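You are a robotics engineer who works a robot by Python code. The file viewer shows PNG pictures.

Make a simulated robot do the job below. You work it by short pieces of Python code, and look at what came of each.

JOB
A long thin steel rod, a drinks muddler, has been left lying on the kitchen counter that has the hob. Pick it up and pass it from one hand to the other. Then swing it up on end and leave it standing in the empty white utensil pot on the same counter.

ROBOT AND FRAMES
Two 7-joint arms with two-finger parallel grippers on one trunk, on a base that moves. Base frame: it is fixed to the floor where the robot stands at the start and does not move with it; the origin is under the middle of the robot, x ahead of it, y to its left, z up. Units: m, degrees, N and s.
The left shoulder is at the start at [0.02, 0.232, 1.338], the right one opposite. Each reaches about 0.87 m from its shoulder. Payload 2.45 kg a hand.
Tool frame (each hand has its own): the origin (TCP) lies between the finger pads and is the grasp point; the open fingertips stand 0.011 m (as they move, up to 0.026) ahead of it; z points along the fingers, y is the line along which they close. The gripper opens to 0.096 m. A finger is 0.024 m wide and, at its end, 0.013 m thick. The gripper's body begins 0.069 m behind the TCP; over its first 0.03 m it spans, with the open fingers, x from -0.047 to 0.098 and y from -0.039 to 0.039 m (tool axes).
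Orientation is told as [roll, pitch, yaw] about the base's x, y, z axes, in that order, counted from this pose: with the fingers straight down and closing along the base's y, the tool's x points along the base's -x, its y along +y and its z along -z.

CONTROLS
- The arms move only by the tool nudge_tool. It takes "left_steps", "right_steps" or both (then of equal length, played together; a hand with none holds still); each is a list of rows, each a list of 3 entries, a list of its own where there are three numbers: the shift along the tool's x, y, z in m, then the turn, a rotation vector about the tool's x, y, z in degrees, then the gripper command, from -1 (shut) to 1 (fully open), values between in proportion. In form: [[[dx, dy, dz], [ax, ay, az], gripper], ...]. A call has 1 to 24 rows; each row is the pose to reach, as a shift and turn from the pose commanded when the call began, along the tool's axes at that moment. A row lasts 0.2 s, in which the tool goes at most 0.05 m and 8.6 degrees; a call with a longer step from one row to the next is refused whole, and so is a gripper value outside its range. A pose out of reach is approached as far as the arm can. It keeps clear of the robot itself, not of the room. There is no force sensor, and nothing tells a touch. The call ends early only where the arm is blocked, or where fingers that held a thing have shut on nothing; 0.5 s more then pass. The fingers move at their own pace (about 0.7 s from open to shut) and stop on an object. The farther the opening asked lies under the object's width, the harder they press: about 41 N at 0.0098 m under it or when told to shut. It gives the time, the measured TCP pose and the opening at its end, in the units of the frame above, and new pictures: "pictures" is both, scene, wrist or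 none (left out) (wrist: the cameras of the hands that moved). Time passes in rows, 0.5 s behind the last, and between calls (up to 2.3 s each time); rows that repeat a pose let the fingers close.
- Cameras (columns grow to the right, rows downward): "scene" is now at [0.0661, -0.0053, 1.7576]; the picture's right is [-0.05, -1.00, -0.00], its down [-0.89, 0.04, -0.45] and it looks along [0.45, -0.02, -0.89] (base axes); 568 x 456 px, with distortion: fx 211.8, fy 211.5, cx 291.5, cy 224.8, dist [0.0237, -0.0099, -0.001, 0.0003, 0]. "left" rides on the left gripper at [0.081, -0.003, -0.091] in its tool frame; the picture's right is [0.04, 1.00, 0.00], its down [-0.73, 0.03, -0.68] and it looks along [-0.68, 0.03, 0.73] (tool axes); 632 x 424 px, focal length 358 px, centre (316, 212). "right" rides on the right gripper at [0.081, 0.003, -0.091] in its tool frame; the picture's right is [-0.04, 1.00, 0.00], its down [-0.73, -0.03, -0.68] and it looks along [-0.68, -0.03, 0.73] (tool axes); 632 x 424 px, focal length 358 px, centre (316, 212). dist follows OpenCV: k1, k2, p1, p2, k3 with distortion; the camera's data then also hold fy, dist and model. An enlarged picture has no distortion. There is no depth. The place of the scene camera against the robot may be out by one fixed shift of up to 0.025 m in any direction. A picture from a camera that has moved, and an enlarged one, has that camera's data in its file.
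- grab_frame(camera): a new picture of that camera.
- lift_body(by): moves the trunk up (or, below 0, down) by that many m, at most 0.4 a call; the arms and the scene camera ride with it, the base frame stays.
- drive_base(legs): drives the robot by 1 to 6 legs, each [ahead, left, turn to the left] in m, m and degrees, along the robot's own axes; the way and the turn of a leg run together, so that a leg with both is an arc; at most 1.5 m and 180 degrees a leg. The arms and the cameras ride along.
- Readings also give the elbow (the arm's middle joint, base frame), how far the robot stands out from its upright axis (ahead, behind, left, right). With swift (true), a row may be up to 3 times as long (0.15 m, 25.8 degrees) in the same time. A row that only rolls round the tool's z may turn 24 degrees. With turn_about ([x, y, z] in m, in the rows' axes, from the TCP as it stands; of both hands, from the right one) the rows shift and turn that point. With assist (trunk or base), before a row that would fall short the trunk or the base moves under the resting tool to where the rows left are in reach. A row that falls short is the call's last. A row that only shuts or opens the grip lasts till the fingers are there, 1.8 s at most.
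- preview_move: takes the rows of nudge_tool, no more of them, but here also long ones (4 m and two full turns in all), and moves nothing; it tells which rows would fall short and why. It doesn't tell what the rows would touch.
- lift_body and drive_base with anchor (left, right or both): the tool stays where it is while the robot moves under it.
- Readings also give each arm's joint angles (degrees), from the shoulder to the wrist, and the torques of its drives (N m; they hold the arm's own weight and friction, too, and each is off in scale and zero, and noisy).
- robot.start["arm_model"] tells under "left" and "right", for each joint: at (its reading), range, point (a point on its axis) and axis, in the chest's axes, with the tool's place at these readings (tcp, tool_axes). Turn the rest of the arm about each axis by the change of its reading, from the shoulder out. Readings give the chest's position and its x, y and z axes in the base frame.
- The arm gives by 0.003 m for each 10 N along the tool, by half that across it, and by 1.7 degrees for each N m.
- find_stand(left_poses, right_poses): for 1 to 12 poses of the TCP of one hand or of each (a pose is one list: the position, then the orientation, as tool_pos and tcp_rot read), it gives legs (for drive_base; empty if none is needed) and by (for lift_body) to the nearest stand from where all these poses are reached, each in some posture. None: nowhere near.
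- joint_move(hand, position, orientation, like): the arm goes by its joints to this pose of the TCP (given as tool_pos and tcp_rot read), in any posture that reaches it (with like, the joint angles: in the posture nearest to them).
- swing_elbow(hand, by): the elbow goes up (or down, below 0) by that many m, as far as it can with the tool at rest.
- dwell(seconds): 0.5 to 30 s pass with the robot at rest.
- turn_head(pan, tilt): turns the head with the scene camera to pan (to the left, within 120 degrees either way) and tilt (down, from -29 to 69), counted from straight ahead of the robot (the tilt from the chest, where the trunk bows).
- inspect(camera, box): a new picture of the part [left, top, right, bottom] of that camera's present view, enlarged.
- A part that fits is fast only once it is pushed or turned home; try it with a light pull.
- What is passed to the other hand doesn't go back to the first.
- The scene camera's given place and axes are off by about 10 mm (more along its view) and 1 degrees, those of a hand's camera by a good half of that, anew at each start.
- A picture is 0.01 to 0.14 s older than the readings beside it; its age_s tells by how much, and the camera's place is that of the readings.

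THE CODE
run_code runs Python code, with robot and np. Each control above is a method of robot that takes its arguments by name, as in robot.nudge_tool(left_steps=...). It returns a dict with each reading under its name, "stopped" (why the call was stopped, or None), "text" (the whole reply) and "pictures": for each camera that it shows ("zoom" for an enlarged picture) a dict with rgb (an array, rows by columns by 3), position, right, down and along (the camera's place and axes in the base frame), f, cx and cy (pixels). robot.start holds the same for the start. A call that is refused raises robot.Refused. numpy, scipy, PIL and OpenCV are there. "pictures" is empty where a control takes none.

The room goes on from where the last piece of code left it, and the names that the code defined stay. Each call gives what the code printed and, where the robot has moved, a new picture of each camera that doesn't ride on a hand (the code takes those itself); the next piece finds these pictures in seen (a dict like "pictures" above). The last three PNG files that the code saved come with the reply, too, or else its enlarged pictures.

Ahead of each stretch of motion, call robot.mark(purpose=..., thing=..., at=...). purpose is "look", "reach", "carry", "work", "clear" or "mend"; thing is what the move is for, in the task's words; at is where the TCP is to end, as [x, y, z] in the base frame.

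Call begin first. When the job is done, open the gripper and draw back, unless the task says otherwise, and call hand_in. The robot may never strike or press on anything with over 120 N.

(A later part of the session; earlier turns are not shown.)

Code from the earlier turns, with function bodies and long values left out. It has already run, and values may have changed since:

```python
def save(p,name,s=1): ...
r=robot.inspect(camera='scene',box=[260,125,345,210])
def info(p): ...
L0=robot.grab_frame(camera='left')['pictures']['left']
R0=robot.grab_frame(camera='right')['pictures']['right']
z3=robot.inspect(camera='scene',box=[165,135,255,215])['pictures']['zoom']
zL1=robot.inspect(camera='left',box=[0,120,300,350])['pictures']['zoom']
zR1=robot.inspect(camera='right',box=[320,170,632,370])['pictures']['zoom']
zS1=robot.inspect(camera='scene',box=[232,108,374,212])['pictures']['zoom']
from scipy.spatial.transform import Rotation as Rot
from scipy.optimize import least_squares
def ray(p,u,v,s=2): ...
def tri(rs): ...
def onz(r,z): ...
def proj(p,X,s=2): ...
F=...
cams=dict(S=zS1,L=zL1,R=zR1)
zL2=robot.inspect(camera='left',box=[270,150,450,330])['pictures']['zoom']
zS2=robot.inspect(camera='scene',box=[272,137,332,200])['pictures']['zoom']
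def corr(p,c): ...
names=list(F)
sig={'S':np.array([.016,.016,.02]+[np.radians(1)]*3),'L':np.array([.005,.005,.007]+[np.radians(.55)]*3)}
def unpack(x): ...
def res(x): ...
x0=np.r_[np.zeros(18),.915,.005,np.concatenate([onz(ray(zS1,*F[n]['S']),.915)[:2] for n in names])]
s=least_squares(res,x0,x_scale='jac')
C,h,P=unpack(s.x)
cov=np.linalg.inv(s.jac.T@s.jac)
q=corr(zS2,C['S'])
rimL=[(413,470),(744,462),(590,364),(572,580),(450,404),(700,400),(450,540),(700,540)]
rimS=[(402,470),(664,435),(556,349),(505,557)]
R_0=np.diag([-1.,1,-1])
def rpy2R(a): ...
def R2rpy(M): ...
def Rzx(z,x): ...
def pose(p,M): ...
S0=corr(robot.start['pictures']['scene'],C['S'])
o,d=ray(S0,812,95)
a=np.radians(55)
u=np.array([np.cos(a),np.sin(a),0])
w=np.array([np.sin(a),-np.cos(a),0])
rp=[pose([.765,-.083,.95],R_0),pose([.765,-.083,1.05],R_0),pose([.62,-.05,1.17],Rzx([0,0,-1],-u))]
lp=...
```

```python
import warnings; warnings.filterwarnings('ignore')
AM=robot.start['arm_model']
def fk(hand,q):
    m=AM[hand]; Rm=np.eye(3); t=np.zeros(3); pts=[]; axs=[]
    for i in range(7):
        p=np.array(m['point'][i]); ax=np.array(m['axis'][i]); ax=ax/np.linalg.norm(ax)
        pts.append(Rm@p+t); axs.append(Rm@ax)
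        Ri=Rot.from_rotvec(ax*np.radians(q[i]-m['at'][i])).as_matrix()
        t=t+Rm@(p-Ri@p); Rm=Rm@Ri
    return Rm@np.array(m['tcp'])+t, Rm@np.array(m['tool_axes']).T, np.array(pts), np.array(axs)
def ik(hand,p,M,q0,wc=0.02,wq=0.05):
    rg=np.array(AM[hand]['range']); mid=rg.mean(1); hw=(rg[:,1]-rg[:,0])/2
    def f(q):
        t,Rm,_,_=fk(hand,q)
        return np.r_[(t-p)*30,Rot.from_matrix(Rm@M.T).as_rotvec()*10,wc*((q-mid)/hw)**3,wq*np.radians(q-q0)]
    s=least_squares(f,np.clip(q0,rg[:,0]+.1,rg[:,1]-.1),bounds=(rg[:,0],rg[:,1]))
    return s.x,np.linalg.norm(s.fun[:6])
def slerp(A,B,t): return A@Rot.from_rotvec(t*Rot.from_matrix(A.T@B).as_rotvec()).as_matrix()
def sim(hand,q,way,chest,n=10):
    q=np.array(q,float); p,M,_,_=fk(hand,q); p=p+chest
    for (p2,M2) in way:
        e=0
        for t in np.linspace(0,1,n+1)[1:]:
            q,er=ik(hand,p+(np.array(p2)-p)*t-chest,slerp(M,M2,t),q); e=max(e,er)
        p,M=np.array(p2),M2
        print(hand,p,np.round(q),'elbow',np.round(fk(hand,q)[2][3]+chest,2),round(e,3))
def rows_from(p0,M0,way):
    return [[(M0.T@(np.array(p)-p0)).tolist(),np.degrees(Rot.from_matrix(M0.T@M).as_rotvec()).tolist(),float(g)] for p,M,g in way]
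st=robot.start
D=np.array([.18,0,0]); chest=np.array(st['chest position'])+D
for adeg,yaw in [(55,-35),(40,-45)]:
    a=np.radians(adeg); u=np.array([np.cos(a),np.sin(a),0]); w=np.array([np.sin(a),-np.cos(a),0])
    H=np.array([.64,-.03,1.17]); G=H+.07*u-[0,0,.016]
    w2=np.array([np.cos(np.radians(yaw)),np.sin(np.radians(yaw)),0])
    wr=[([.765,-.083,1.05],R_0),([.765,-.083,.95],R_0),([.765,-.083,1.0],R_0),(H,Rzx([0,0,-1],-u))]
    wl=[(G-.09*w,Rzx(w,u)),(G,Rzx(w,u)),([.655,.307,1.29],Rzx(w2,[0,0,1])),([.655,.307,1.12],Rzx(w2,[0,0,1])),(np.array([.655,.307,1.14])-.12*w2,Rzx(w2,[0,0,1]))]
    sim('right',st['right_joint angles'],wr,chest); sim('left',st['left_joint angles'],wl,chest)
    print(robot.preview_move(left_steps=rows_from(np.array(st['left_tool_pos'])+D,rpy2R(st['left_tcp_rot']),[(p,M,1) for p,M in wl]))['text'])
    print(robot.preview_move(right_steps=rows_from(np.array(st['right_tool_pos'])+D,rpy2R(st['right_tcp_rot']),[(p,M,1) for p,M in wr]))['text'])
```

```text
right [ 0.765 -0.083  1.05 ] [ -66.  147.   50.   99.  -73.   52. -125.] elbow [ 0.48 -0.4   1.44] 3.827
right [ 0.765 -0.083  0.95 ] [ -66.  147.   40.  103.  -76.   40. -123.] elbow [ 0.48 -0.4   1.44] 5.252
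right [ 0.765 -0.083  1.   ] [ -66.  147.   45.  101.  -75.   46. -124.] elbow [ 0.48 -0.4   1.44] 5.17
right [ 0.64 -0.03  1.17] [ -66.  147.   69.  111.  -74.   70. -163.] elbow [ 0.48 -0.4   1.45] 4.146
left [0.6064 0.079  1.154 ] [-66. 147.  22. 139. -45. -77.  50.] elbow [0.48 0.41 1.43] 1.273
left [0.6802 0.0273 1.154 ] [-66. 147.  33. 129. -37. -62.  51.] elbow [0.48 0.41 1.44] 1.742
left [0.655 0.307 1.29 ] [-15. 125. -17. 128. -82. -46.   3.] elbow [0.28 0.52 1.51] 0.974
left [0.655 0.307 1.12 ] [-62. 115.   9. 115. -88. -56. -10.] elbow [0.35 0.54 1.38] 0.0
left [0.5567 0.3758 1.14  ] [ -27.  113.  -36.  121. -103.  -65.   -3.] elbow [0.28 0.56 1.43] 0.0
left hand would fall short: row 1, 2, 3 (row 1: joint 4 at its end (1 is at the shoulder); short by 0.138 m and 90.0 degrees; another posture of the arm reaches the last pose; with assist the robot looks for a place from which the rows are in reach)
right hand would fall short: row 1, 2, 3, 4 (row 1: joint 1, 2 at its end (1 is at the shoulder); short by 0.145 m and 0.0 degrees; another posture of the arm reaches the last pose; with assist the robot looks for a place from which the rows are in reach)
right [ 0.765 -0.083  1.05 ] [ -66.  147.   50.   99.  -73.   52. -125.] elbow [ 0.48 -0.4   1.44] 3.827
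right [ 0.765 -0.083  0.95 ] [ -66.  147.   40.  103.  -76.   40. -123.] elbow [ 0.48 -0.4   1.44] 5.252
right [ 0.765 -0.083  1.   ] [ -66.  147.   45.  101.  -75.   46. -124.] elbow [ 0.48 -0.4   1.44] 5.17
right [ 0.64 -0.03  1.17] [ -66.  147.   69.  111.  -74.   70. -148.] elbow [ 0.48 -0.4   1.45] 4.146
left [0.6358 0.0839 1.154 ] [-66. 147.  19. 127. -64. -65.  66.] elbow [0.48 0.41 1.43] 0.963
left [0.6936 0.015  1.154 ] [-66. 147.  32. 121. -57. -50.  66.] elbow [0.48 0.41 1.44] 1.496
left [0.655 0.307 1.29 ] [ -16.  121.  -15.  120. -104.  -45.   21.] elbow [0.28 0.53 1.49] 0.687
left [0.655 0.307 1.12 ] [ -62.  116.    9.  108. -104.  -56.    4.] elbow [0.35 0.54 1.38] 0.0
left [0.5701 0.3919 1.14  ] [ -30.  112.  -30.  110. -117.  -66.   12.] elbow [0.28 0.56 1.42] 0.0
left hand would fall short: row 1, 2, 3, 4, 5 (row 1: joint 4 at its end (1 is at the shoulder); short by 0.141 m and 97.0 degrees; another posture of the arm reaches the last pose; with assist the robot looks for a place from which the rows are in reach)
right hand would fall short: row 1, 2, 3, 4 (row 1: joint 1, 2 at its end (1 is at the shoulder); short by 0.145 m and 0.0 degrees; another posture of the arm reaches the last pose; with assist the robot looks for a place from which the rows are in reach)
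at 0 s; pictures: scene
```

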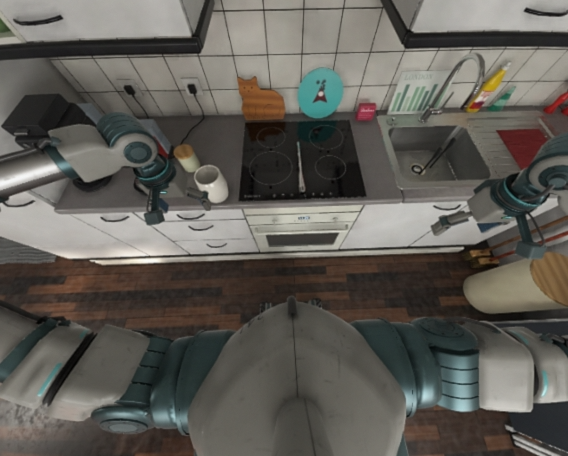

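```python
rng=np.random.default_rng(0)
def sols(hand,p,M,chest,n=30):
    rg=np.array(AM[hand]['range']); out=[]
    for i in range(n):
        q,e=ik(hand,np.array(p)-chest,M,rng.uniform(rg[:,0],rg[:,1]),wc=.1,wq=0)
        if e<.02 and not any(np.abs(q-o).max()<12 for o in out): out.append(q)
    return out
for q in sols('right',[.765,-.083,1.06],R_0,chest): print('R',np.round(q),np.round(fk('right',q)[2][3]+chest,2))
for adeg in (45,60):
    a=np.radians(adeg); u=np.array([np.cos(a),np.sin(a),0]); w=np.array([np.sin(a),-np.cos(a),0])
    H=np.array([.66,-.04,1.15]); G=H+.07*u-[0,0,.016]
    for q in sols('right',H,Rzx([0,0,-1],-u),chest): print('RH',adeg,np.round(q),np.round(fk('right',q)[2][3]+chest,2))
    for q in sols('left',G-.09*w,Rzx(w,u),chest): print('L',adeg,np.round(q),np.round(fk('left',q)[2][3]+chest,2))
for yaw in (-20,-40):
    w2=np.array([np.cos(np.radians(yaw)),np.sin(np.radians(yaw)),0])
    for z in (1.29,1.12):
        for q in sols('left',[.655,.307,z],Rzx(w2,[0,0,1]),chest,20): print('P',yaw,z,np.round(q),np.round(fk('left',q)[2][3]+chest,2))
```

```text
R [ 85.  17. -94.  66.  88. -83.  49.] [ 0.54 -0.3   1.31]
R [  88.   16.  -99.   66.  -88.   80. -131.] [ 0.54 -0.3   1.32]
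RH 45 [ 99.  21. -99.  93.  98. -84.  26.] [ 0.53 -0.33  1.39]
RH 45 [  99.   21. -100.   93.  -81.   83. -154.] [ 0.53 -0.33  1.39]
L 45 [ 19.  47. -46. 125.  -6. -14. -38.] [0.3  0.47 1.11]
L 45 [  -0.   18.  -14.  125. -122.   35.   57.] [0.23 0.33 1.01]
L 45 [ 24.  50. -53. 125. 157.  15. 161.] [0.32 0.48 1.13]
L 45 [  70.   55. -107.  125.  121.   36. -146.] [0.4  0.5  1.25]
RH 60 [ 99.  21. -99.  93.  98. -84.  11.] [ 0.53 -0.33  1.39]
RH 60 [ 129.    3. -142.   93.  -40.   51.  172.] [ 0.48 -0.23  1.54]
RH 60 [  98.   21.  -98.   93.  -82.   84. -169.] [ 0.53 -0.33  1.38]
L 60 [ -13.   -2.  -12.  133. -147.   37.   58.] [0.15 0.21 1.  ]
L 60 [ 12.  41. -48. 133. -30. -36. -27.] [0.28 0.44 1.07]
L 60 [  9.  38. -44. 133. 153.  34. 147.] [0.27 0.43 1.06]
L 60 [  71.   48. -115.  133.  135.   66. -161.] [0.44 0.47 1.25]
P -20 1.29 [ 24.  94. -36. 137. -29. -27. -65.] [0.22 0.58 1.35]
P -20 1.29 [   5.   29.   20.  137. -128.   54.   -4.] [0.26 0.41 1.05]
P -20 1.29 [ 137.   -3.  145.  137.  139.  102. -157.] [0.45 0.23 1.57]
P -20 1.29 [ -21.   79.   16.  137.   -1.  -23. -100.] [0.21 0.57 1.27]
P -20 1.29 [ 17.   4.  30. 137.  52. -77. 156.] [0.33 0.27 1.02]
P -20 1.29 [ -2. 102. -15. 137. 141.  33. 130.] [0.23 0.57 1.4 ]
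P -20 1.12 [-14.  65. -14. 123. 117.  18. 118.] [0.19 0.54 1.18]
P -20 1.12 [ 12.  79. -49. 123. -69. -33. -47.] [0.24 0.56 1.25]
P -20 1.12 [-64. 120.   9. 123. -64. -68. -28.] [0.37 0.53 1.39]
P -20 1.12 [ -9.  10.  21. 123.  69. -42. 133.] [0.18 0.3  1.  ]
P -40 1.29 [-12.  71.  15. 124. 121. -17. 136.] [0.21 0.56 1.23]
P -40 1.29 [  -5.  107.  -16.  124. -105.  -27.   17.] [0.24 0.56 1.43]
P -40 1.29 [  8.  35.  23. 124.  88. -57. 153.] [0.27 0.44 1.07]
P -40 1.29 [ -50.   85.   43.  124. -161.  -10.   65.] [0.21 0.58 1.32]
P -40 1.29 [ -6.  61.  16. 124. -75.  27. -32.] [0.22 0.54 1.18]
P -40 1.29 [  73.   93.  -82.  124.   39.   12. -134.] [0.21 0.58 1.34]
P -40 1.12 [-11.  39.  10. 112. -67.  36. -68.] [0.18 0.45 1.07]
P -40 1.12 [ -7.  26.  19. 112. 100. -50. 118.] [0.19 0.39 1.03]
P -40 1.12 [  42.   82.  -78.  112. -122.  -30.   10.] [0.26 0.57 1.29]
at 0 s; pictures: none, as the robot has not moved
```

```python
def jpath(hand,q0,q1,chest):
    q0=np.array(q0,float); Mp=None; tot=0
    for t in np.linspace(0,1,7):
        p,M,pts,_=fk(hand,q0+(q1-q0)*t)
        if Mp is not None: tot+=np.degrees(Rot.from_matrix(M@Mp.T).magnitude())
        Mp=M
        print('  tcp',np.round(p+chest,2),'z',np.round(M[:,2],2),'x',np.round(M[:,0],2),'wrist',np.round(pts[5]+chest,2),'elb',np.round(pts[3]+chest,2))
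    print('  turn',tot)
for seed in ([88,16,-99,66,-88,80,-131],[70,35,-60,66,-100,60,-120],[85,40,-100,66,-70,60,-120]):
    q,e=ik('right',np.array([.755,-.083,1.05])-chest,R_0,np.array(seed,float)); print(np.round(q),e); jpath('right',st['right_joint angles'],q,chest)
a=np.radians(45); u=np.array([np.cos(a),np.sin(a),0]); w=np.array([np.sin(a),-np.cos(a),0])
H=np.array([.68,-.04,1.15]); G=H+.07*u-[0,0,.016]
for seed in ([19,47,-46,125,-6,-14,-38],[24,50,-53,125,157,15,161],[45,60,-80,125,-40,-25,0]):
    q,e=ik('left',G-.11*w-chest,Rzx(w,u),np.array(seed,float)); print(np.round(q),e); jpath('left',st['left_joint angles'],q,chest)
    w2=np.array([np.cos(np.radians(-30)),np.sin(np.radians(-30)),0])
    sim('left',q,[(G,Rzx(w,u)),([.655,.307,1.29],Rzx(w2,[0,0,1])),([.655,.307,1.12],Rzx(w2,[0,0,1])),(np.array([.655,.307,1.14])-.1*w2,Rzx(w2,[0,0,1]))],chest)
```

```text
[  87.   17. -100.   69.  -89.   79. -129.] 3.5449157245172265e-05
  tcp [ 0.44 -0.39  1.3 ] z [ 0. -0. -1.] x [-1. -0. -0.] wrist [ 0.44 -0.39  1.51] elb [ 0.2  -0.57  1.41]
  tcp [ 0.5  -0.38  1.26] z [ 0.01  0.28 -0.96] x [-0.99  0.1   0.02] wrist [ 0.5  -0.44  1.45] elb [ 0.24 -0.57  1.34]
  tcp [ 0.57 -0.34  1.2 ] z [-0.04  0.45 -0.89] x [-0.99  0.13  0.11] wrist [ 0.58 -0.43  1.39] elb [ 0.3  -0.56  1.28]
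  tcp [ 0.63 -0.27  1.15] z [-0.11  0.5  -0.86] x [-0.98  0.11  0.19] wrist [ 0.65 -0.37  1.32] elb [ 0.38 -0.52  1.25]
  tcp [ 0.67 -0.19  1.1 ] z [-0.16  0.43 -0.89] x [-0.97  0.08  0.22] wrist [ 0.71 -0.28  1.28] elb [ 0.45 -0.46  1.25]
  tcp [ 0.71 -0.12  1.06] z [-0.15  0.25 -0.96] x [-0.99  0.04  0.16] wrist [ 0.74 -0.17  1.26] elb [ 0.5  -0.39  1.27]
  tcp [ 0.76 -0.08  1.05] z [-0.  0. -1.] x [-1.  0.  0.] wrist [ 0.76 -0.08  1.26] elb [ 0.54 -0.31  1.32]
  turn 67.8917891324808
[  77.   18.  -81.   69. -103.   90. -130.] 0.00023394564718117705
  tcp [ 0.44 -0.39  1.3 ] z [ 0. -0. -1.] x [-1. -0. -0.] wrist [ 0.44 -0.39  1.51] elb [ 0.2  -0.57  1.41]
  tcp [ 0.51 -0.39  1.26] z [ 0.03  0.23 -0.97] x [-0.99  0.11 -0.01] wrist [ 0.5  -0.44  1.46] elb [ 0.24 -0.57  1.34]
  tcp [ 0.57 -0.37  1.2 ] z [ 0.01  0.37 -0.93] x [-0.98  0.16  0.06] wrist [ 0.57 -0.44  1.4 ] elb [ 0.3  -0.56  1.28]
  tcp [ 0.64 -0.31  1.15] z [-0.05  0.42 -0.91] x [-0.98  0.16  0.12] wrist [ 0.65 -0.39  1.34] elb [ 0.37 -0.52  1.24]
  tcp [ 0.69 -0.23  1.1 ] z [-0.1   0.37 -0.92] x [-0.98  0.12  0.15] wrist [ 0.71 -0.3   1.29] elb [ 0.44 -0.46  1.23]
  tcp [ 0.72 -0.15  1.06] z [-0.1   0.22 -0.97] x [-0.99  0.07  0.12] wrist [ 0.74 -0.19  1.27] elb [ 0.49 -0.39  1.24]
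  tcp [ 0.75 -0.08  1.05] z [ 0.  0. -1.] x [-1.  0. -0.] wrist [ 0.76 -0.08  1.26] elb [ 0.53 -0.31  1.27]
  turn 57.87528143751342
[  92.   16. -108.   69.  -82.   74. -129.] 0.0001880920921074574
  tcp [ 0.44 -0.39  1.3 ] z [ 0. -0. -1.] x [-1. -0. -0.] wrist [ 0.44 -0.39  1.51] elb [ 0.2  -0.57  1.41]
  tcp [ 0.5  -0.38  1.25] z [-0.01  0.3  -0.95] x [-1.    0.09  0.03] wrist [ 0.5  -0.44  1.45] elb [ 0.24 -0.57  1.34]
  tcp [ 0.57 -0.33  1.2 ] z [-0.06  0.48 -0.87] x [-0.99  0.11  0.13] wrist [ 0.58 -0.43  1.38] elb [ 0.31 -0.56  1.28]
  tcp [ 0.63 -0.25  1.14] z [-0.14  0.53 -0.83] x [-0.97  0.08  0.21] wrist [ 0.66 -0.36  1.32] elb [ 0.38 -0.51  1.26]
  tcp [ 0.67 -0.17  1.1 ] z [-0.2   0.46 -0.87] x [-0.97  0.04  0.25] wrist [ 0.71 -0.26  1.28] elb [ 0.45 -0.45  1.26]
  tcp [ 0.7  -0.11  1.06] z [-0.17  0.27 -0.95] x [-0.98  0.03  0.18] wrist [ 0.74 -0.16  1.26] elb [ 0.51 -0.38  1.29]
  tcp [ 0.75 -0.08  1.05] z [ 0.  0. -1.] x [-1.  0. -0.] wrist [ 0.76 -0.08  1.26] elb [ 0.54 -0.3   1.34]
  turn 73.41626094681712
[ 19.  49. -45. 124.  -5. -11. -37.] 2.7375353692600833e-05
  tcp [0.55 0.25 1.28] z [ 0.01 -0.   -1.  ] x [-1.   -0.   -0.01] wrist [0.55 0.25 1.48] elb [0.34 0.48 1.53]
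  tcp [0.61 0.35 1.25] z [ 0.32 -0.01 -0.95] x [-0.94  0.12 -0.32] wrist [0.54 0.35 1.45] elb [0.29 0.53 1.48]
  tcp [0.64 0.41 1.21] z [ 0.56 -0.02 -0.83] x [-0.78  0.33 -0.53] wrist [0.53 0.41 1.38] elb [0.25 0.57 1.41]
  tcp [0.66 0.42 1.16] z [ 0.73 -0.07 -0.68] x [-0.52  0.59 -0.62] wrist [0.51 0.43 1.3 ] elb [0.23 0.58 1.33]
  tcp [0.68 0.36 1.12] z [ 0.84 -0.22 -0.5 ] x [-0.14  0.8  -0.58] wrist [0.51 0.4  1.22] elb [0.24 0.56 1.25]
  tcp [0.69 0.24 1.11] z [ 0.86 -0.44 -0.27] x [ 0.33  0.86 -0.38] wrist [0.51 0.33 1.16] elb [0.26 0.53 1.17]
  tcp [0.65 0.09 1.13] z [ 0.71 -0.71 -0.  ] x [0.71 0.71 0.  ] wrist [0.51 0.23 1.13] elb [0.3  0.48 1.12]
  turn 151.57415174801477
left [0.7295 0.0095 1.134 ] [ 35.  34. -55. 107.  -3. -14. -40.] elbow [0.39 0.4  1.1 ] 0.0
left [0.655 0.307 1.29 ] [ 45.  95. -57. 131. -58. -13. -36.] elbow [0.21 0.58 1.35] 0.001
left [0.655 0.307 1.12 ] [ 33.  82. -70. 118. -93. -30. -19.] elbow [0.25 0.57 1.28] 0.0
left [0.5684 0.357  1.14  ] [  26.   99.  -74.  126. -104.  -44.   -8.] elbow [0.2  0.58 1.37] 0.0
[ 24.  51. -51. 124. 157.  12. 162.] 6.627019958454183e-05
  tcp [0.55 0.25 1.28] z [ 0.01 -0.   -1.  ] x [-1.   -0.   -0.01] wrist [0.55 0.25 1.48] elb [0.34 0.48 1.53]
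  tcp [0.56 0.27 1.26] z [ 0.09 -0.37 -0.92] x [-0.83 -0.54  0.13] wrist [0.54 0.35 1.45] elb [0.29 0.53 1.49]
  tcp [0.58 0.28 1.24] z [ 0.27 -0.66 -0.71] x [-0.43 -0.74  0.52] wrist [0.53 0.41 1.38] elb [0.25 0.56 1.42]
  tcp [0.61 0.27 1.22] z [ 0.45 -0.79 -0.42] x [ 0.01 -0.46  0.89] wrist [0.51 0.43 1.3 ] elb [0.23 0.58 1.34]
  tcp [0.63 0.24 1.19] z [ 0.59 -0.79 -0.16] x [0.37 0.09 0.92] wrist [0.51 0.4  1.22] elb [0.24 0.57 1.26]
  tcp [0.65 0.18 1.16] z [ 0.68 -0.73 -0.02] x [0.61 0.56 0.56] wrist [0.51 0.33 1.16] elb [0.27 0.53 1.19]
  tcp [0.65 0.09 1.13] z [ 0.71 -0.71 -0.  ] x [0.71 0.71 0.  ] wrist [0.51 0.23 1.13] elb [0.31 0.49 1.13]
  turn 232.23721587353992
left [0.7295 0.0095 1.134 ] [ 40.  37. -62. 107. 161.  15. 161.] elbow [0.4  0.42 1.13] 0.0
left [0.655 0.307 1.29 ] [ 66.  94. -77. 131. 125.  12. 140.] elbow [0.21 0.58 1.34] 0.001
left [0.655 0.307 1.12 ] [ 50.  83. -89. 118.  88.  32. 160.] elbow [0.26 0.57 1.29] 0.001
left [0.5684 0.357  1.14  ] [ 34.  99. -81. 126.  75.  42. 172.] elbow [0.19 0.58 1.36] 0.003
[ 37.  56. -68. 124. -48. -18.  13.] 0.0005495108999334633
  tcp [0.55 0.25 1.28] z [ 0.01 -0.   -1.  ] x [-1.   -0.   -0.01] wrist [0.55 0.25 1.48] elb [0.34 0.48 1.53]
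  tcp [0.62 0.38 1.26] z [ 0.37  0.12 -0.92] x [-0.93  0.02 -0.37] wrist [0.54 0.35 1.45] elb [0.28 0.53 1.49]
  tcp [0.65 0.46 1.23] z [ 0.62  0.21 -0.76] x [-0.78  0.19 -0.59] wrist [0.52 0.42 1.38] elb [0.24 0.56 1.43]
  tcp [0.68 0.47 1.19] z [ 0.8   0.18 -0.57] x [-0.58  0.47 -0.66] wrist [0.51 0.44 1.3 ] elb [0.23 0.58 1.35]
  tcp [0.7  0.4  1.15] z [ 0.93 -0.   -0.37] x [-0.24  0.76 -0.61] wrist [0.51 0.4  1.22] elb [0.24 0.57 1.28]
  tcp [0.71 0.26 1.13] z [ 0.93 -0.33 -0.16] x [ 0.25  0.88 -0.4 ] wrist [0.51 0.33 1.17] elb [0.28 0.54 1.21]
  tcp [0.65 0.09 1.13] z [ 0.71 -0.71 -0.  ] x [0.71 0.71 0.  ] wrist [0.51 0.23 1.13] elb [0.34 0.5  1.17]
  turn 157.3881875491985
left [0.7295 0.0095 1.134 ] [ 50.  40. -75. 107. -38. -19.   7.] elbow [0.42 0.43 1.16] 0.0
left [0.655 0.307 1.29 ] [ 79.  94. -89. 131. -52. -11. -43.] elbow [0.21 0.58 1.34] 0.001
left [0.655 0.307 1.12 ] [ 59.  83. -98. 118. -91. -34. -20.] elbow [0.26 0.57 1.3 ] 0.001
left [0.5684 0.357  1.14  ] [  49.   99.  -95.  126. -106.  -40.   -7.] elbow [0.18 0.58 1.35] 0.0
at 0 s; pictures: none, as the robot has not moved
```

```python
def show(r):
    global cur
    cur=r
    print(r['text'])
def P_(hand): return np.array(cur[hand+'_tool_pos'],float)
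def M_(hand): return rpy2R(cur[hand+'_tcp_rot'])
H=np.array([.68,-.04,1.18]); G=H+.07*u-[0,0,.016]
ML=Rzx(w,u)
pL=G-.125*w-D
qL,e=ik('left',pL-np.array(st['chest position']),ML,np.array([19,47,-46,125,5,-14,-48.])); print(qL,e)
robot.mark(purpose='reach',thing='muddler (left hand ready to receive it)',at=pL.tolist())
r=robot.joint_move(hand='left',position=pL.tolist(),orientation=R2rpy(ML).tolist(),like=qL.tolist()); show(r)
```

```text
[ 18.0557  51.5132 -40.7423 128.6455   6.1371 -14.1461 -45.87  ] 8.86600032207117e-05
Traceback (most recent call last):
  File "code10", line 12, in <module>
    r=robot.joint_move(hand='left',position=pL.tolist(),orientation=R2rpy(ML).tolist(),like=qL.tolist()); show(r)
Refused: it found no way there; nothing moved
at 0 s; pictures: scene
```

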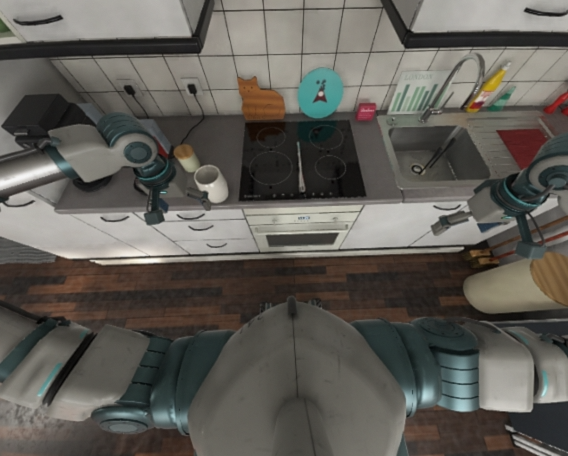

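```python
def dev(hand,q0,q1):
    q0=np.array(q0,float); X=np.array([fk(hand,q0+(q1-q0)*t)[0] for t in np.linspace(0,1,25)])
    d=X[-1]-X[0]; t=np.clip((X-X[0])@d/(d@d),0,1)
    return np.round([np.linalg.norm(X-X[0]-np.outer(t,d),axis=1).max(), min(X[0,2],X[-1,2])-X[:,2].min(), X[:,0].max(), X[:,1].max()],3)
c0=np.array(st['chest position'])
print(R2rpy(ML),np.abs(rpy2R(R2rpy(ML))-ML).max(),dev('left',st['left_joint angles'],qL))
for dz in (0,.05):
  q=qL.copy()
  for j3 in (-60,-50,-40,-35,-30,-25,-20,-10,0):
    rg=np.array(AM['left']['range'])
    def f(q):
        t,Rm,_,_=fk('left',q); return np.r_[(t-pL-[0,0,dz]+c0)*30,Rot.from_matrix(Rm@ML.T).as_rotvec()*10,np.radians(q[2]-j3)]
    s_=least_squares(f,q,bounds=(rg[:,0],rg[:,1])); q=s_.x
    print(dz,np.round(q),round(s_.cost,4),dev('left',st['left_joint angles'],q),np.round(fk('left',q)[2][3]+c0,2))
```

```text
[  90.    0. -135.] 2.220446049250313e-16 [0.206 0.034 0.49  0.4  ]
0 [ 33.  59. -60. 129. -33. -17.  -1.] 0.0 [0.24  0.011 0.51  0.45 ] [0.14 0.51 1.18]
0 [ 25.  56. -50. 129. -16. -15. -20.] 0.0 [0.224 0.022 0.502 0.427] [0.13 0.5  1.15]
0 [ 17.  51. -40. 129.   8. -14. -48.] 0.0 [0.204 0.035 0.488 0.398] [0.11 0.49 1.12]
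0 [ 14.  48. -35. 129.  22. -15. -64.] 0.0 [0.193 0.041 0.48  0.383] [0.1  0.48 1.11]
0 [ 10.  44. -30. 129.  34. -18. -79.] 0.0 [0.182 0.045 0.472 0.37 ] [0.09 0.46 1.09]
0 [  7.  40. -25. 129.  44. -21. -92.] 0.0 [0.173 0.048 0.465 0.361] [0.08 0.44 1.07]
0 [   4.   34.  -20.  129.   51.  -26. -102.] 0.0 [0.166 0.051 0.46  0.354] [0.07 0.42 1.05]
0 [   0.   21.  -10.  129.   59.  -38. -119.] 0.0 [0.162 0.057 0.457 0.351] [0.05 0.35 1.02]
0 [  -1.    4.   -0.  129.   61.  -54. -131.] 0.0 [0.167 0.064 0.457 0.357] [0.05 0.26 1.  ]
0.05 [ 41.  61. -60. 133. -15. -20. -12.] 0.0 [0.211 0.03  0.503 0.428] [0.16 0.52 1.2 ]
0.05 [ 32.  58. -50. 133.  -2. -20. -28.] 0.0 [0.195 0.039 0.496 0.408] [0.15 0.51 1.18]
0.05 [ 24.  54. -40. 133.  15. -20. -48.] 0.0 [0.179 0.049 0.486 0.387] [0.13 0.5  1.15]
0.05 [ 21.  51. -35. 133.  23. -22. -58.] 0.0 [0.171 0.054 0.48  0.377] [0.13 0.49 1.13]
0.05 [ 17.  47. -30. 133.  32. -24. -69.] 0.0 [0.164 0.059 0.474 0.367] [0.12 0.47 1.11]
0.05 [ 14.  42. -25. 133.  39. -27. -80.] 0.0 [0.158 0.063 0.468 0.359] [0.11 0.45 1.09]
0.05 [ 11.  37. -20. 133.  45. -31. -89.] 0.0 [0.154 0.067 0.463 0.354] [0.1  0.43 1.07]
0.05 [   6.   23.  -10.  133.   53.  -43. -106.] 0.0 [0.15  0.075 0.457 0.35 ] [0.09 0.36 1.02]
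0.05 [   5.    5.   -0.  133.   56.  -59. -120.] 0.0 [0.154 0.084 0.457 0.356] [0.08 0.26 1.  ]
at 0 s; pictures: none, as the robot has not moved
```

```python
qL=np.array([12,46,-33,129,26,-16,-69.])
robot.mark(purpose='reach',thing='muddler (left hand ready to receive it)',at=pL.tolist())
r=robot.joint_move(hand='left',position=pL.tolist(),orientation=R2rpy(ML).tolist(),like=qL.tolist()); show(r)
```

```text
Traceback (most recent call last):
  File "code12", line 3, in <module>
    r=robot.joint_move(hand='left',position=pL.tolist(),orientation=R2rpy(ML).tolist(),like=qL.tolist()); show(r)
Refused: it found no way there; nothing moved
at 0 s; pictures: scene
```

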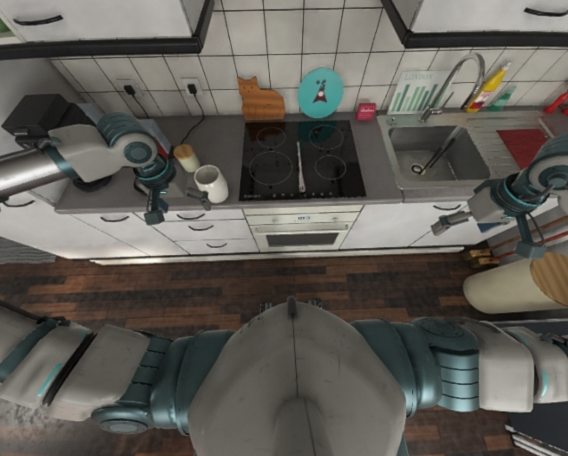

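```python
cur=st
yaw=-35
w2=np.array([np.cos(np.radians(yaw)),np.sin(np.radians(yaw)),0]); MP=Rzx(w2,[0,0,1])
tail=[(pL,ML),(G-D,ML),(np.array([.655,.307,1.29])-D,MP),(np.array([.655,.307,1.12])-D,MP)]
M0=M_('left')
for via in ([.45,.30,1.2],[.48,.35,1.17],[.45,.35,1.15],[.5,.25,1.15],[.42,.3,1.1],[.48,.42,1.17]):
    for t in (.4,.6,.8):
        way=[(via,slerp(M0,ML,t))]+tail
        print(via,t,robot.preview_move(left_steps=rows_from(P_('left'),M0,[(p,M,1) for p,M in way]))['text'][:150])
```

```text
[0.45, 0.3, 1.2] 0.4 left hand would fall short: row 3, 4 (row 3: joint 1, 2 at its end (1 is at the shoulder); short by 0.106 m and 0.0 degrees; another posture of the ar
[0.45, 0.3, 1.2] 0.6 left hand would fall short: row 3, 4 (row 3: joint 1, 2 at its end (1 is at the shoulder); short by 0.106 m and 0.0 degrees; another posture of the ar
[0.45, 0.3, 1.2] 0.8 left hand would fall short: row 1, 2, 3, 4 (row 1: joint 4 at its end (1 is at the shoulder); short by 0.057 m and 60.0 degrees; another posture of th
[0.48, 0.35, 1.17] 0.4 left hand would fall short: row 3, 4 (row 3: joint 1, 2 at its end (1 is at the shoulder); short by 0.106 m and 0.0 degrees; another posture of the ar
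[0.48, 0.35, 1.17] 0.6 left hand would fall short: row 3, 4 (row 3: joint 1, 2 at its end (1 is at the shoulder); short by 0.106 m and 0.0 degrees; another posture of the ar
[0.48, 0.35, 1.17] 0.8 every row is in reach
[0.45, 0.35, 1.15] 0.4 left hand would fall short: row 3, 4 (row 3: joint 1, 2 at its end (1 is at the shoulder); short by 0.106 m and 0.0 degrees; another posture of the ar
[0.45, 0.35, 1.15] 0.6 every row is in reach
[0.45, 0.35, 1.15] 0.8 left hand would fall short: row 1 (row 1: joint 4 at its end (1 is at the shoulder); short by 0.087 m and 60.0 degrees; another posture of the arm rea
[0.5, 0.25, 1.15] 0.4 left hand would fall short: row 3, 4 (row 3: joint 1, 2 at its end (1 is at the shoulder); short by 0.106 m and 0.0 degrees; another posture of the ar
[0.5, 0.25, 1.15] 0.6 left hand would fall short: row 3, 4 (row 3: joint 1, 2 at its end (1 is at the shoulder); short by 0.106 m and 0.0 degrees; another posture of the ar
[0.5, 0.25, 1.15] 0.8 left hand would fall short: row 3, 4 (row 3: joint 1, 2 at its end (1 is at the shoulder); short by 0.106 m and 0.0 degrees; another posture of the ar
[0.42, 0.3, 1.1] 0.4 left hand would fall short: row 3, 4 (row 3: joint 1, 2 at its end (1 is at the shoulder); short by 0.106 m and 0.0 degrees; another posture of the ar
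[0.42, 0.3, 1.1] 0.6 left hand would fall short: row 1, 2, 3, 4 (row 1: joint 4 at its end (1 is at the shoulder); short by 0.082 m and 39.0 degrees; another posture of th
[0.42, 0.3, 1.1] 0.8 left hand would fall short: row 1, 2, 3, 4 (row 1: joint 4 at its end (1 is at the shoulder); short by 0.113 m and 72.0 degrees; another posture of th
[0.48, 0.42, 1.17] 0.4 left hand would fall short: row 3, 4 (row 3: joint 1, 2 at its end (1 is at the shoulder); short by 0.106 m and 0.0 degrees; another posture of the ar
[0.48, 0.42, 1.17] 0.6 every row is in reach
[0.48, 0.42, 1.17] 0.8 left hand would fall short: row 4 (row 4: joint 3, 5 at its end (1 is at the shoulder); short by 0.283 m and 246.0 degrees; another posture of the arm
at 0 s; pictures: scene
```

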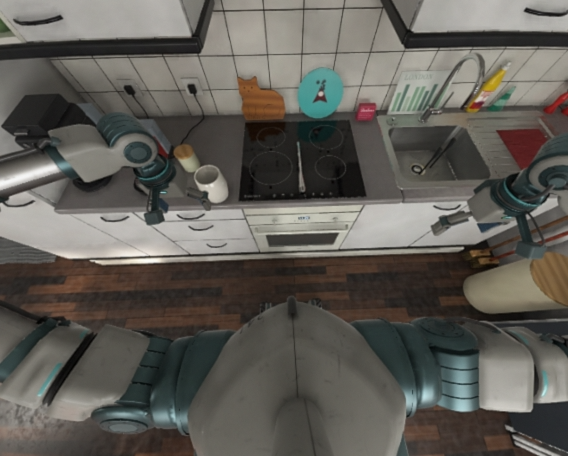

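```python
def ikj(hand,p,M,q,j,val):
    rg=np.array(AM[hand]['range'])
    def f(q):
        t,Rm,_,_=fk(hand,q); return np.r_[(t-p)*30,Rot.from_matrix(Rm@M.T).as_rotvec()*10,np.radians(q[j]-val)]
    s_=least_squares(f,q,bounds=(rg[:,0],rg[:,1])); return s_.x,s_.cost
def dev2(hand,q0,q1):
    q0=np.array(q0,float); T=np.linspace(0,1,25); X=np.array([fk(hand,q0+(q1-q0)*t)[0] for t in T])
    return round(np.linalg.norm(X-X[0]-np.outer(T,X[-1]-X[0]),axis=1).max(),3)
print(dev2('left',st['left_joint angles'],ikj('left',pL-c0,ML,qL,2,-33)[0]))
for p in ([.46,.15,1.19],[.47,.18,1.2],[.45,.18,1.2]):
  for yw,tl in ((-35,0),(-35,15),(-45,15)):
    y_=np.radians(yw); t_=np.radians(tl)
    Mr=Rzx([np.cos(y_)*np.cos(t_),np.sin(y_)*np.cos(t_),-np.sin(t_)],[-np.sin(y_),np.cos(y_),0])
    for j3 in (-45,-30):
        q,c=ikj('left',np.array(p)-c0,Mr,qL,2,j3)
        print(p,yw,tl,np.round(q),round(c,4),dev('left',st['left_joint angles'],q),dev2('left',st['left_joint angles'],q))
qR,e=ik('right',np.array([.755,-.083,1.05])-chest,R_0,np.array([88,16,-99,66,-88,80,-131.])); print(dev('right',st['right_joint angles'],qR),dev2('right',st['right_joint angles'],qR))
```

```text
0.208
[0.46, 0.15, 1.19] -35 0 [ 22.  63. -45. 135. -23. -25. -10.] 0.0 [0.214 0.022 0.491 0.426] 0.232
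[0.46, 0.15, 1.19] -35 0 [ 10.  55. -30. 135.  -2. -22. -36.] 0.0 [0.192 0.035 0.48  0.394] 0.202
[0.46, 0.15, 1.19] -35 15 [ 31.  64. -45. 138.  18. -37. -40.] 0.0 [0.177 0.029 0.467 0.396] 0.197
[0.46, 0.15, 1.19] -35 15 [ 19.  56. -30. 138.  27. -41. -55.] 0.0 [0.165 0.037 0.461 0.379] 0.18
[0.46, 0.15, 1.19] -45 15 [ 33.  67. -45. 133.  40. -24. -60.] 0.0 [0.159 0.019 0.467 0.378] 0.177
[0.46, 0.15, 1.19] -45 15 [ 21.  60. -30. 133.  50. -31. -74.] 0.0 [0.145 0.024 0.46  0.361] 0.16
[0.47, 0.18, 1.2] -35 0 [ 24.  69. -45. 133. -28. -21.   0.] 0.0 [0.218 0.005 0.501 0.433] 0.226
[0.47, 0.18, 1.2] -35 0 [ 12.  62. -30. 133.  -7. -18. -24.] 0.0 [0.192 0.017 0.492 0.402] 0.195
[0.47, 0.18, 1.2] -35 15 [ 33.  70. -45. 136.  23. -30. -40.] 0.0 [0.173 0.018 0.475 0.397] 0.182
[0.47, 0.18, 1.2] -35 15 [ 21.  64. -30. 136.  32. -34. -53.] 0.0 [0.157 0.024 0.47  0.377] 0.163
[0.47, 0.18, 1.2] -45 15 [ 35.  72. -45. 131.  52. -19. -69.] 0.0 [0.15  0.012 0.472 0.373] 0.158
[0.47, 0.18, 1.2] -45 15 [ 23.  67. -30. 131.  60. -25. -80.] 0.0 [0.134 0.015 0.468 0.356] 0.141
[0.45, 0.18, 1.2] -35 0 [ 21.  72. -45. 137. -33. -23.   5.] 0.0 [0.214 0.006 0.49  0.43 ] 0.223
[0.45, 0.18, 1.2] -35 0 [  9.  66. -30. 137. -17. -19. -15.] 0.0 [0.191 0.015 0.484 0.4  ] 0.196
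[0.45, 0.18, 1.2] -35 15 [ 31.  73. -45. 140.  18. -31. -35.] 0.0 [0.169 0.019 0.46  0.393] 0.179
[0.45, 0.18, 1.2] -35 15 [ 19.  67. -30. 140.  27. -34. -47.] 0.0 [0.153 0.024 0.454 0.373] 0.16
[0.45, 0.18, 1.2] -45 15 [ 33.  75. -45. 134.  45. -18. -61.] 0.0 [0.148 0.012 0.459 0.371] 0.157
[0.45, 0.18, 1.2] -45 15 [ 20.  71. -30. 134.  54. -23. -73.] 0.0 [0.131 0.015 0.453 0.352] 0.138
[ 0.063  0.     0.571 -0.082] 0.063
at 0 s; pictures: none, as the robot has not moved
```

```python
y_=np.radians(-45); t_=np.radians(10)
Mr=Rzx([np.cos(y_)*np.cos(t_),np.sin(y_)*np.cos(t_),-np.sin(t_)],u)
pr=np.array([.455,.14,1.19])
qL,c=ikj('left',pr-c0,Mr,qL,2,-33); print(qL,dev('left',st['left_joint angles'],qL),dev2('left',st['left_joint angles'],qL))
robot.mark(purpose='reach',thing='muddler (left hand ready to receive it)',at=pr.tolist())
r=robot.joint_move(hand='left',position=pr.tolist(),orientation=R2rpy(Mr).tolist(),like=qL.tolist()); show(r)
```

```text
[ 19.7753  60.5692 -33.     133.9518  39.1774 -23.8347 -66.3463] [0.155 0.028 0.463 0.365] 0.172
clock: 3.5
left_tool_pos: [0.4541, 0.14, 1.1899]
left_tcp_rot: [79.9, 0.0, -135.1]
left_gripper_width: 0.0958
left_joint angles: [23.1, 63.0, -37.0, 134.1, 35.3, -22.0, -60.8]
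left_joint torques: [7.16, 10.42, 6.6, 4.12, -0.49, 0.9, 0.12]
left_elbow: [0.1101, 0.5311, 1.1921]
right_tool_pos: [0.2608, -0.3909, 1.3006]
right_tcp_rot: [0.1, 0.0, 0.1]
right_gripper_width: 0.0961
right_joint angles: [29.2, 100.9, 0.7, 130.4, -62.3, 105.7, -138.6]
right_joint torques: [5.28, 11.14, 6.04, -3.02, 0.0, 0.04, 0.0]
right_elbow: [0.0139, -0.5709, 1.412]
trunk travel left (down, up): [-0.505, 0.062]
robot x, y, heading: [-0.0031, -0.0015, 0.1]
stands out: [0.479, 0.303, 0.607, 0.646]
chest position: [0.0038, -0.0009, 1.3371]
chest axes: [[1.0, 0.0, -0.0038], [0.0, 1.0, 0.0007], [0.0038, -0.0007, 1.0]]
head pan, tilt: [-2.7, 63.0]
at 3 s; pictures: scene
```

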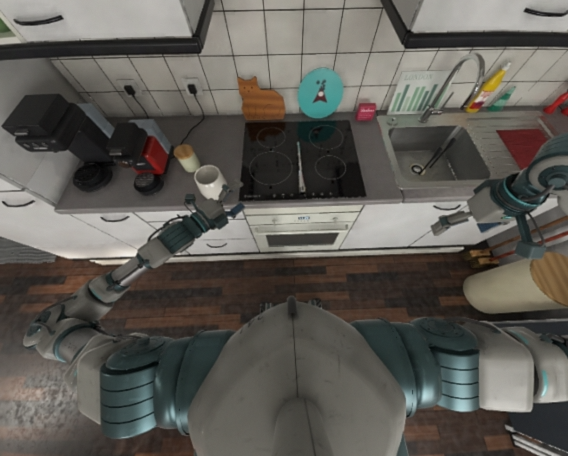

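```python
zA=robot.inspect(camera='scene',box=[90,100,250,225])['pictures']['zoom']; save(zA,'a.png',2)
way=[(G-.07*w-D,ML)]+tail[1:]
print(robot.preview_move(left_steps=rows_from(P_('left'),M_('left'),[(p,M,1) for p,M in way]))['text'])
robot.mark(purpose='reach',thing='muddler',at=[.755,-.083,1.05])
r=robot.drive_base(legs=[[.18,0,0]]); show(r)
zB=robot.inspect(camera='scene',box=[220,130,390,265])['pictures']['zoom']; save(zB,'b.png',2); print(info(zB))
```

```text
every row is in reach
clock: 5.4
left_tool_pos: [0.6367, 0.1388, 1.1885]
left_tcp_rot: [79.8, -0.1, -135.3]
left_gripper_width: 0.0958
left_joint angles: [23.0, 63.1, -37.0, 134.1, 35.3, -21.9, -60.8]
left_joint torques: [7.06, 11.88, 6.69, 4.56, -0.45, 1.07, 0.13]
left_elbow: [0.291, 0.5284, 1.1904]
right_tool_pos: [0.4409, -0.3915, 1.3018]
right_tcp_rot: [0.0, 0.2, -0.1]
right_gripper_width: 0.0961
right_joint angles: [28.9, 100.9, 0.9, 130.3, -62.3, 105.7, -138.6]
right_joint torques: [6.2, 11.59, 5.7, -2.98, 0.13, 0.19, 0.07]
right_elbow: [0.1953, -0.5709, 1.4145]
trunk travel left (down, up): [-0.505, 0.061]
robot x, y, heading: [0.1796, 0.0043, -0.1]
stands out: [0.48, 0.305, 0.607, 0.646]
chest position: [0.1845, -0.0, 1.3375]
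chest axes: [[1.0, -0.0032, -0.0052], [0.0032, 1.0, 0.0007], [0.0052, -0.0007, 1.0]]
head pan, tilt: [-2.7, 63.0]
{'position': [0.2471, -0.0054, 1.7578], 'right': [-0.0501, -0.9987, -0.0005], 'down': [-0.8916, 0.045, -0.4506], 'along': [0.45, -0.0221, -0.8927], 'f': 710.6, 'cx': 239.2, 'cy': 317.2, 'age_s': 0.043}
at 5 s; pictures: scene, a.png, b.png
```

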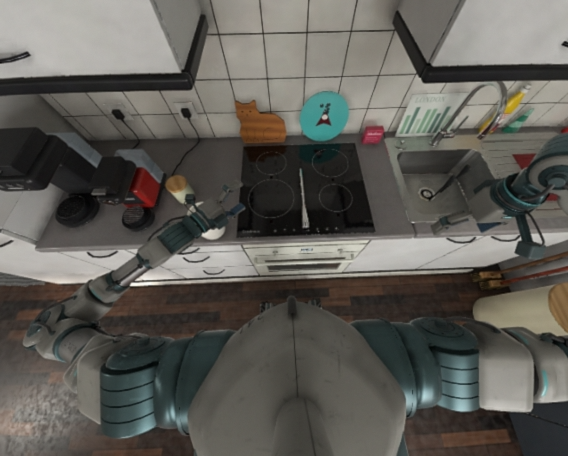

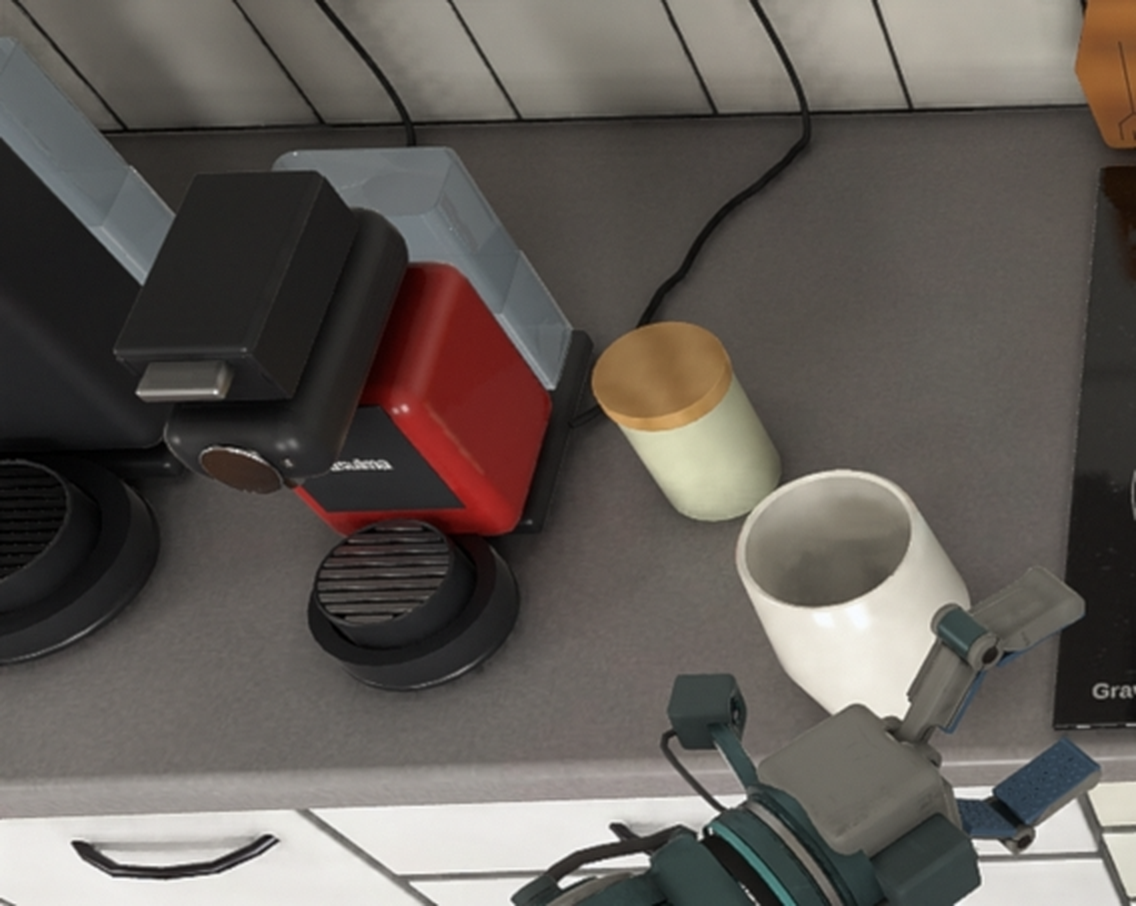

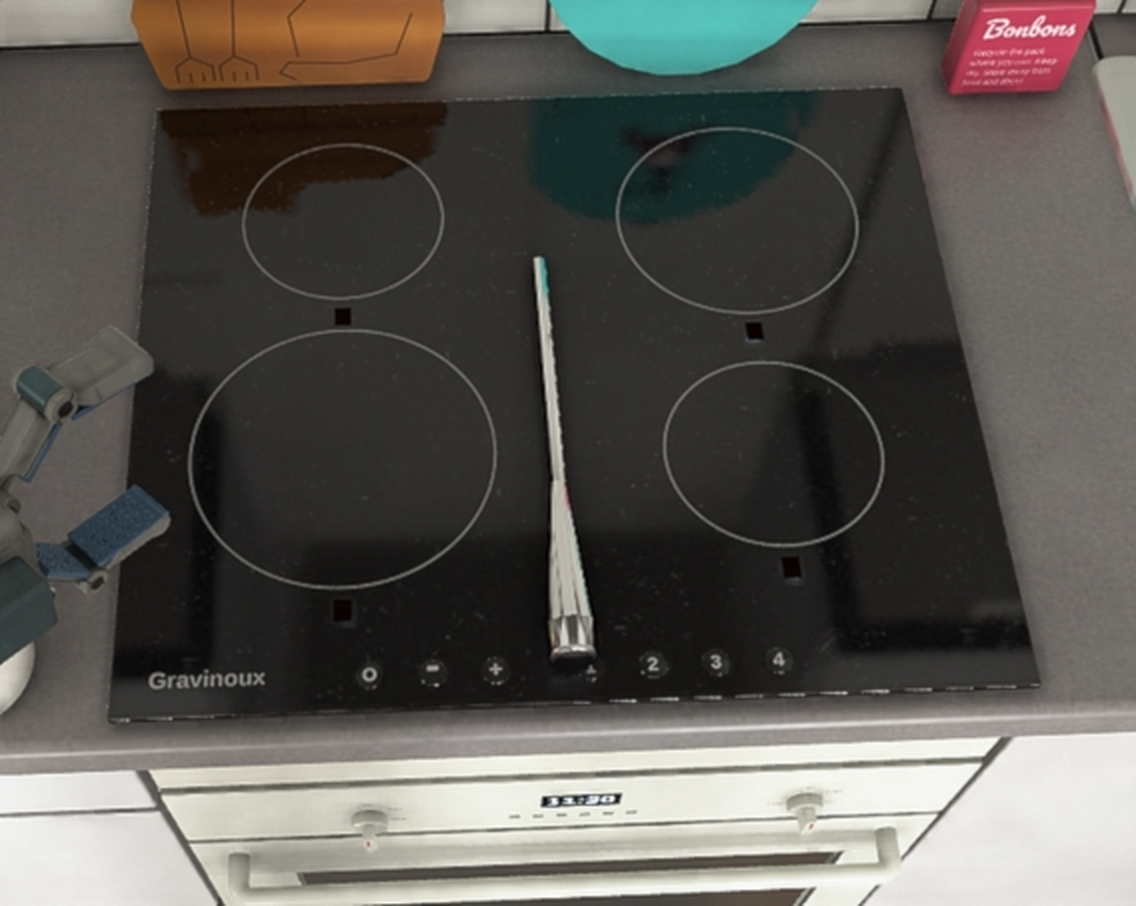

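```python
S1=corr(seen['scene'],C['S'])
print('cabR',tri([ray(S0,812,95),ray(S1,422,82,1)]))
print('cabL',tri([ray(S0,400,105),ray(S1,192,89,1)]))
zR2=robot.inspect(camera='right',box=[320,90,632,330])['pictures']['zoom']; save(zR2,'a.png',2); print(info(zR2))
q=corr(zB,C['S'])
for n,uv,z in [('tip',(540,258),.006),('neck',(558,480),.012),('end',(573,655),.016),('sqFL',(342,610),0),('sqFR',(792,567),0),('sqBL',(343,317),0),('sqBR',(754,331),0)]:
    print(n,onz(ray(q,*uv),h+z),P.get(n))
```

```text
cabR (array([ 0.8647, -0.4165,  1.3707]), array([0.002, 0.002]))
cabL (array([0.8635, 0.2332, 1.381 ]), array([0.002, 0.002]))
{'position': [0.3616, -0.3854, 1.3922], 'right': [0.0429, 0.999, 0.0007], 'down': [0.735, -0.032, 0.6773], 'along': [0.6767, -0.0286, -0.7357], 'f': 633.0, 'cx': 73.7, 'cy': 215.5, 'age_s': 0.037}
tip [ 0.9482 -0.0884  0.9282] [ 0.9481 -0.0865  0.9284]
neck [ 0.7559 -0.0846  0.9342] None
end [ 0.6261 -0.0825  0.9382] None
sqFL [0.675  0.0616 0.9222] [0.6739 0.0614 0.9222]
sqFR [ 0.6869 -0.2323  0.9222] [ 0.6853 -0.2304  0.9222]
sqBL [0.9096 0.056  0.9222] [0.9081 0.0562 0.9222]
sqBR [ 0.8772 -0.2353  0.9222] [ 0.8744 -0.2342  0.9222]
at 5 s; pictures: a.png
```

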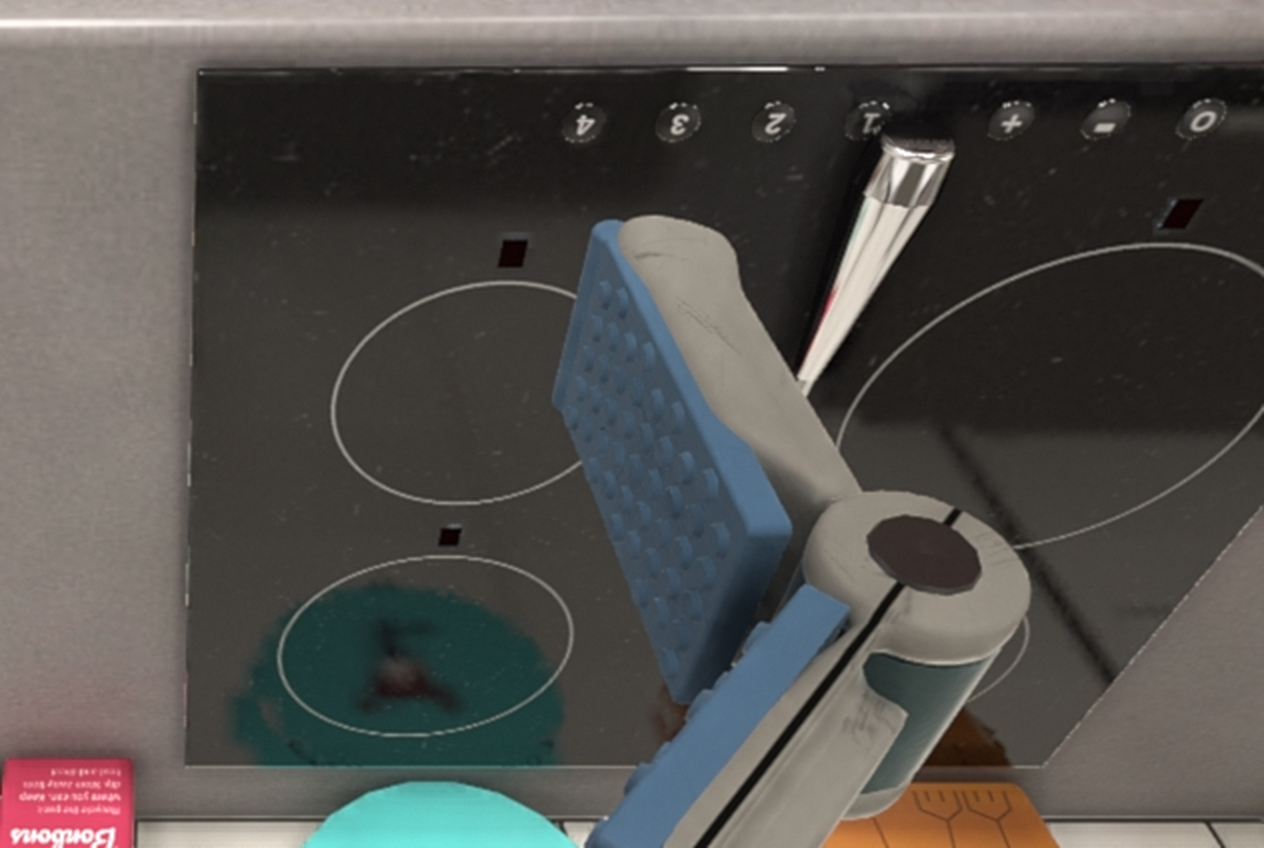

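```python
chest=np.array(cur['chest position'])
pre=np.array([.735,-.085,1.03]); MG=rpy2R([0,0,-1])
qR,e=ik('right',pre-chest,MG,np.array([88,18,-99,70,-88,78,-130.])); print(qR,e)
robot.mark(purpose='reach',thing='muddler',at=pre.tolist())
r=robot.joint_move(hand='right',position=pre.tolist(),orientation=[0,0,-1],like=qR.tolist()); show(r)
R3=robot.grab_frame(camera='right')['pictures']['right']; save(R3,'a.png',2); print(info(R3))
L3=robot.grab_frame(camera='left')['pictures']['left']; save(L3,'b.png',2); print(info(L3))
```

```text
[  85.7945   19.8849 -101.2618   74.4708  -90.3244   76.753  -124.0006] 8.601128681094336e-05
clock: 9.2
left_tool_pos: [0.6349, 0.1403, 1.1891]
left_tcp_rot: [80.0, -0.1, -135.3]
left_gripper_width: 0.0958
left_joint angles: [22.7, 63.2, -36.7, 134.5, 34.9, -22.0, -60.5]
left_joint torques: [7.09, 11.95, 6.43, 3.85, -0.36, 1.02, 0.12]
left_elbow: [0.291, 0.5284, 1.1904]
right_tool_pos: [0.7352, -0.0843, 1.0293]
right_tcp_rot: [0.1, 0.0, -1.1]
right_gripper_width: 0.0961
right_joint angles: [85.9, 20.1, -100.4, 75.3, -91.0, 77.2, -123.5]
right_joint torques: [21.8, 0.2, 7.65, -0.08, 0.0, 0.07, 0.05]
right_elbow: [0.5288, -0.3242, 1.3084]
trunk travel left (down, up): [-0.505, 0.061]
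robot x, y, heading: [0.1797, 0.0043, -0.1]
stands out: [0.608, 0.304, 0.61, 0.395]
chest position: [0.1839, 0.0006, 1.3371]
chest axes: [[1.0, -0.0032, -0.0055], [0.0032, 1.0, -0.0014], [0.0055, 0.0014, 1.0]]
head pan, tilt: [-2.7, 63.0]
{'position': [0.6557, -0.0776, 1.1207], 'right': [0.0599, 0.9982, 0.002], 'down': [0.7314, -0.0452, 0.6805], 'along': [0.6793, -0.0392, -0.7328], 'f': 358.3, 'cx': 316.0, 'cy': 212.0, 'age_s': 0.033}
{'position': [0.6293, 0.2638, 1.2023], 'right': [0.1518, -0.0947, 0.9839], 'down': [-0.988, -0.0446, 0.1481], 'along': [0.0299, -0.9945, -0.1003], 'f': 358.3, 'cx': 316.0, 'cy': 212.0, 'age_s': 0.026}
at 9 s; pictures: scene, a.png, b.png
```

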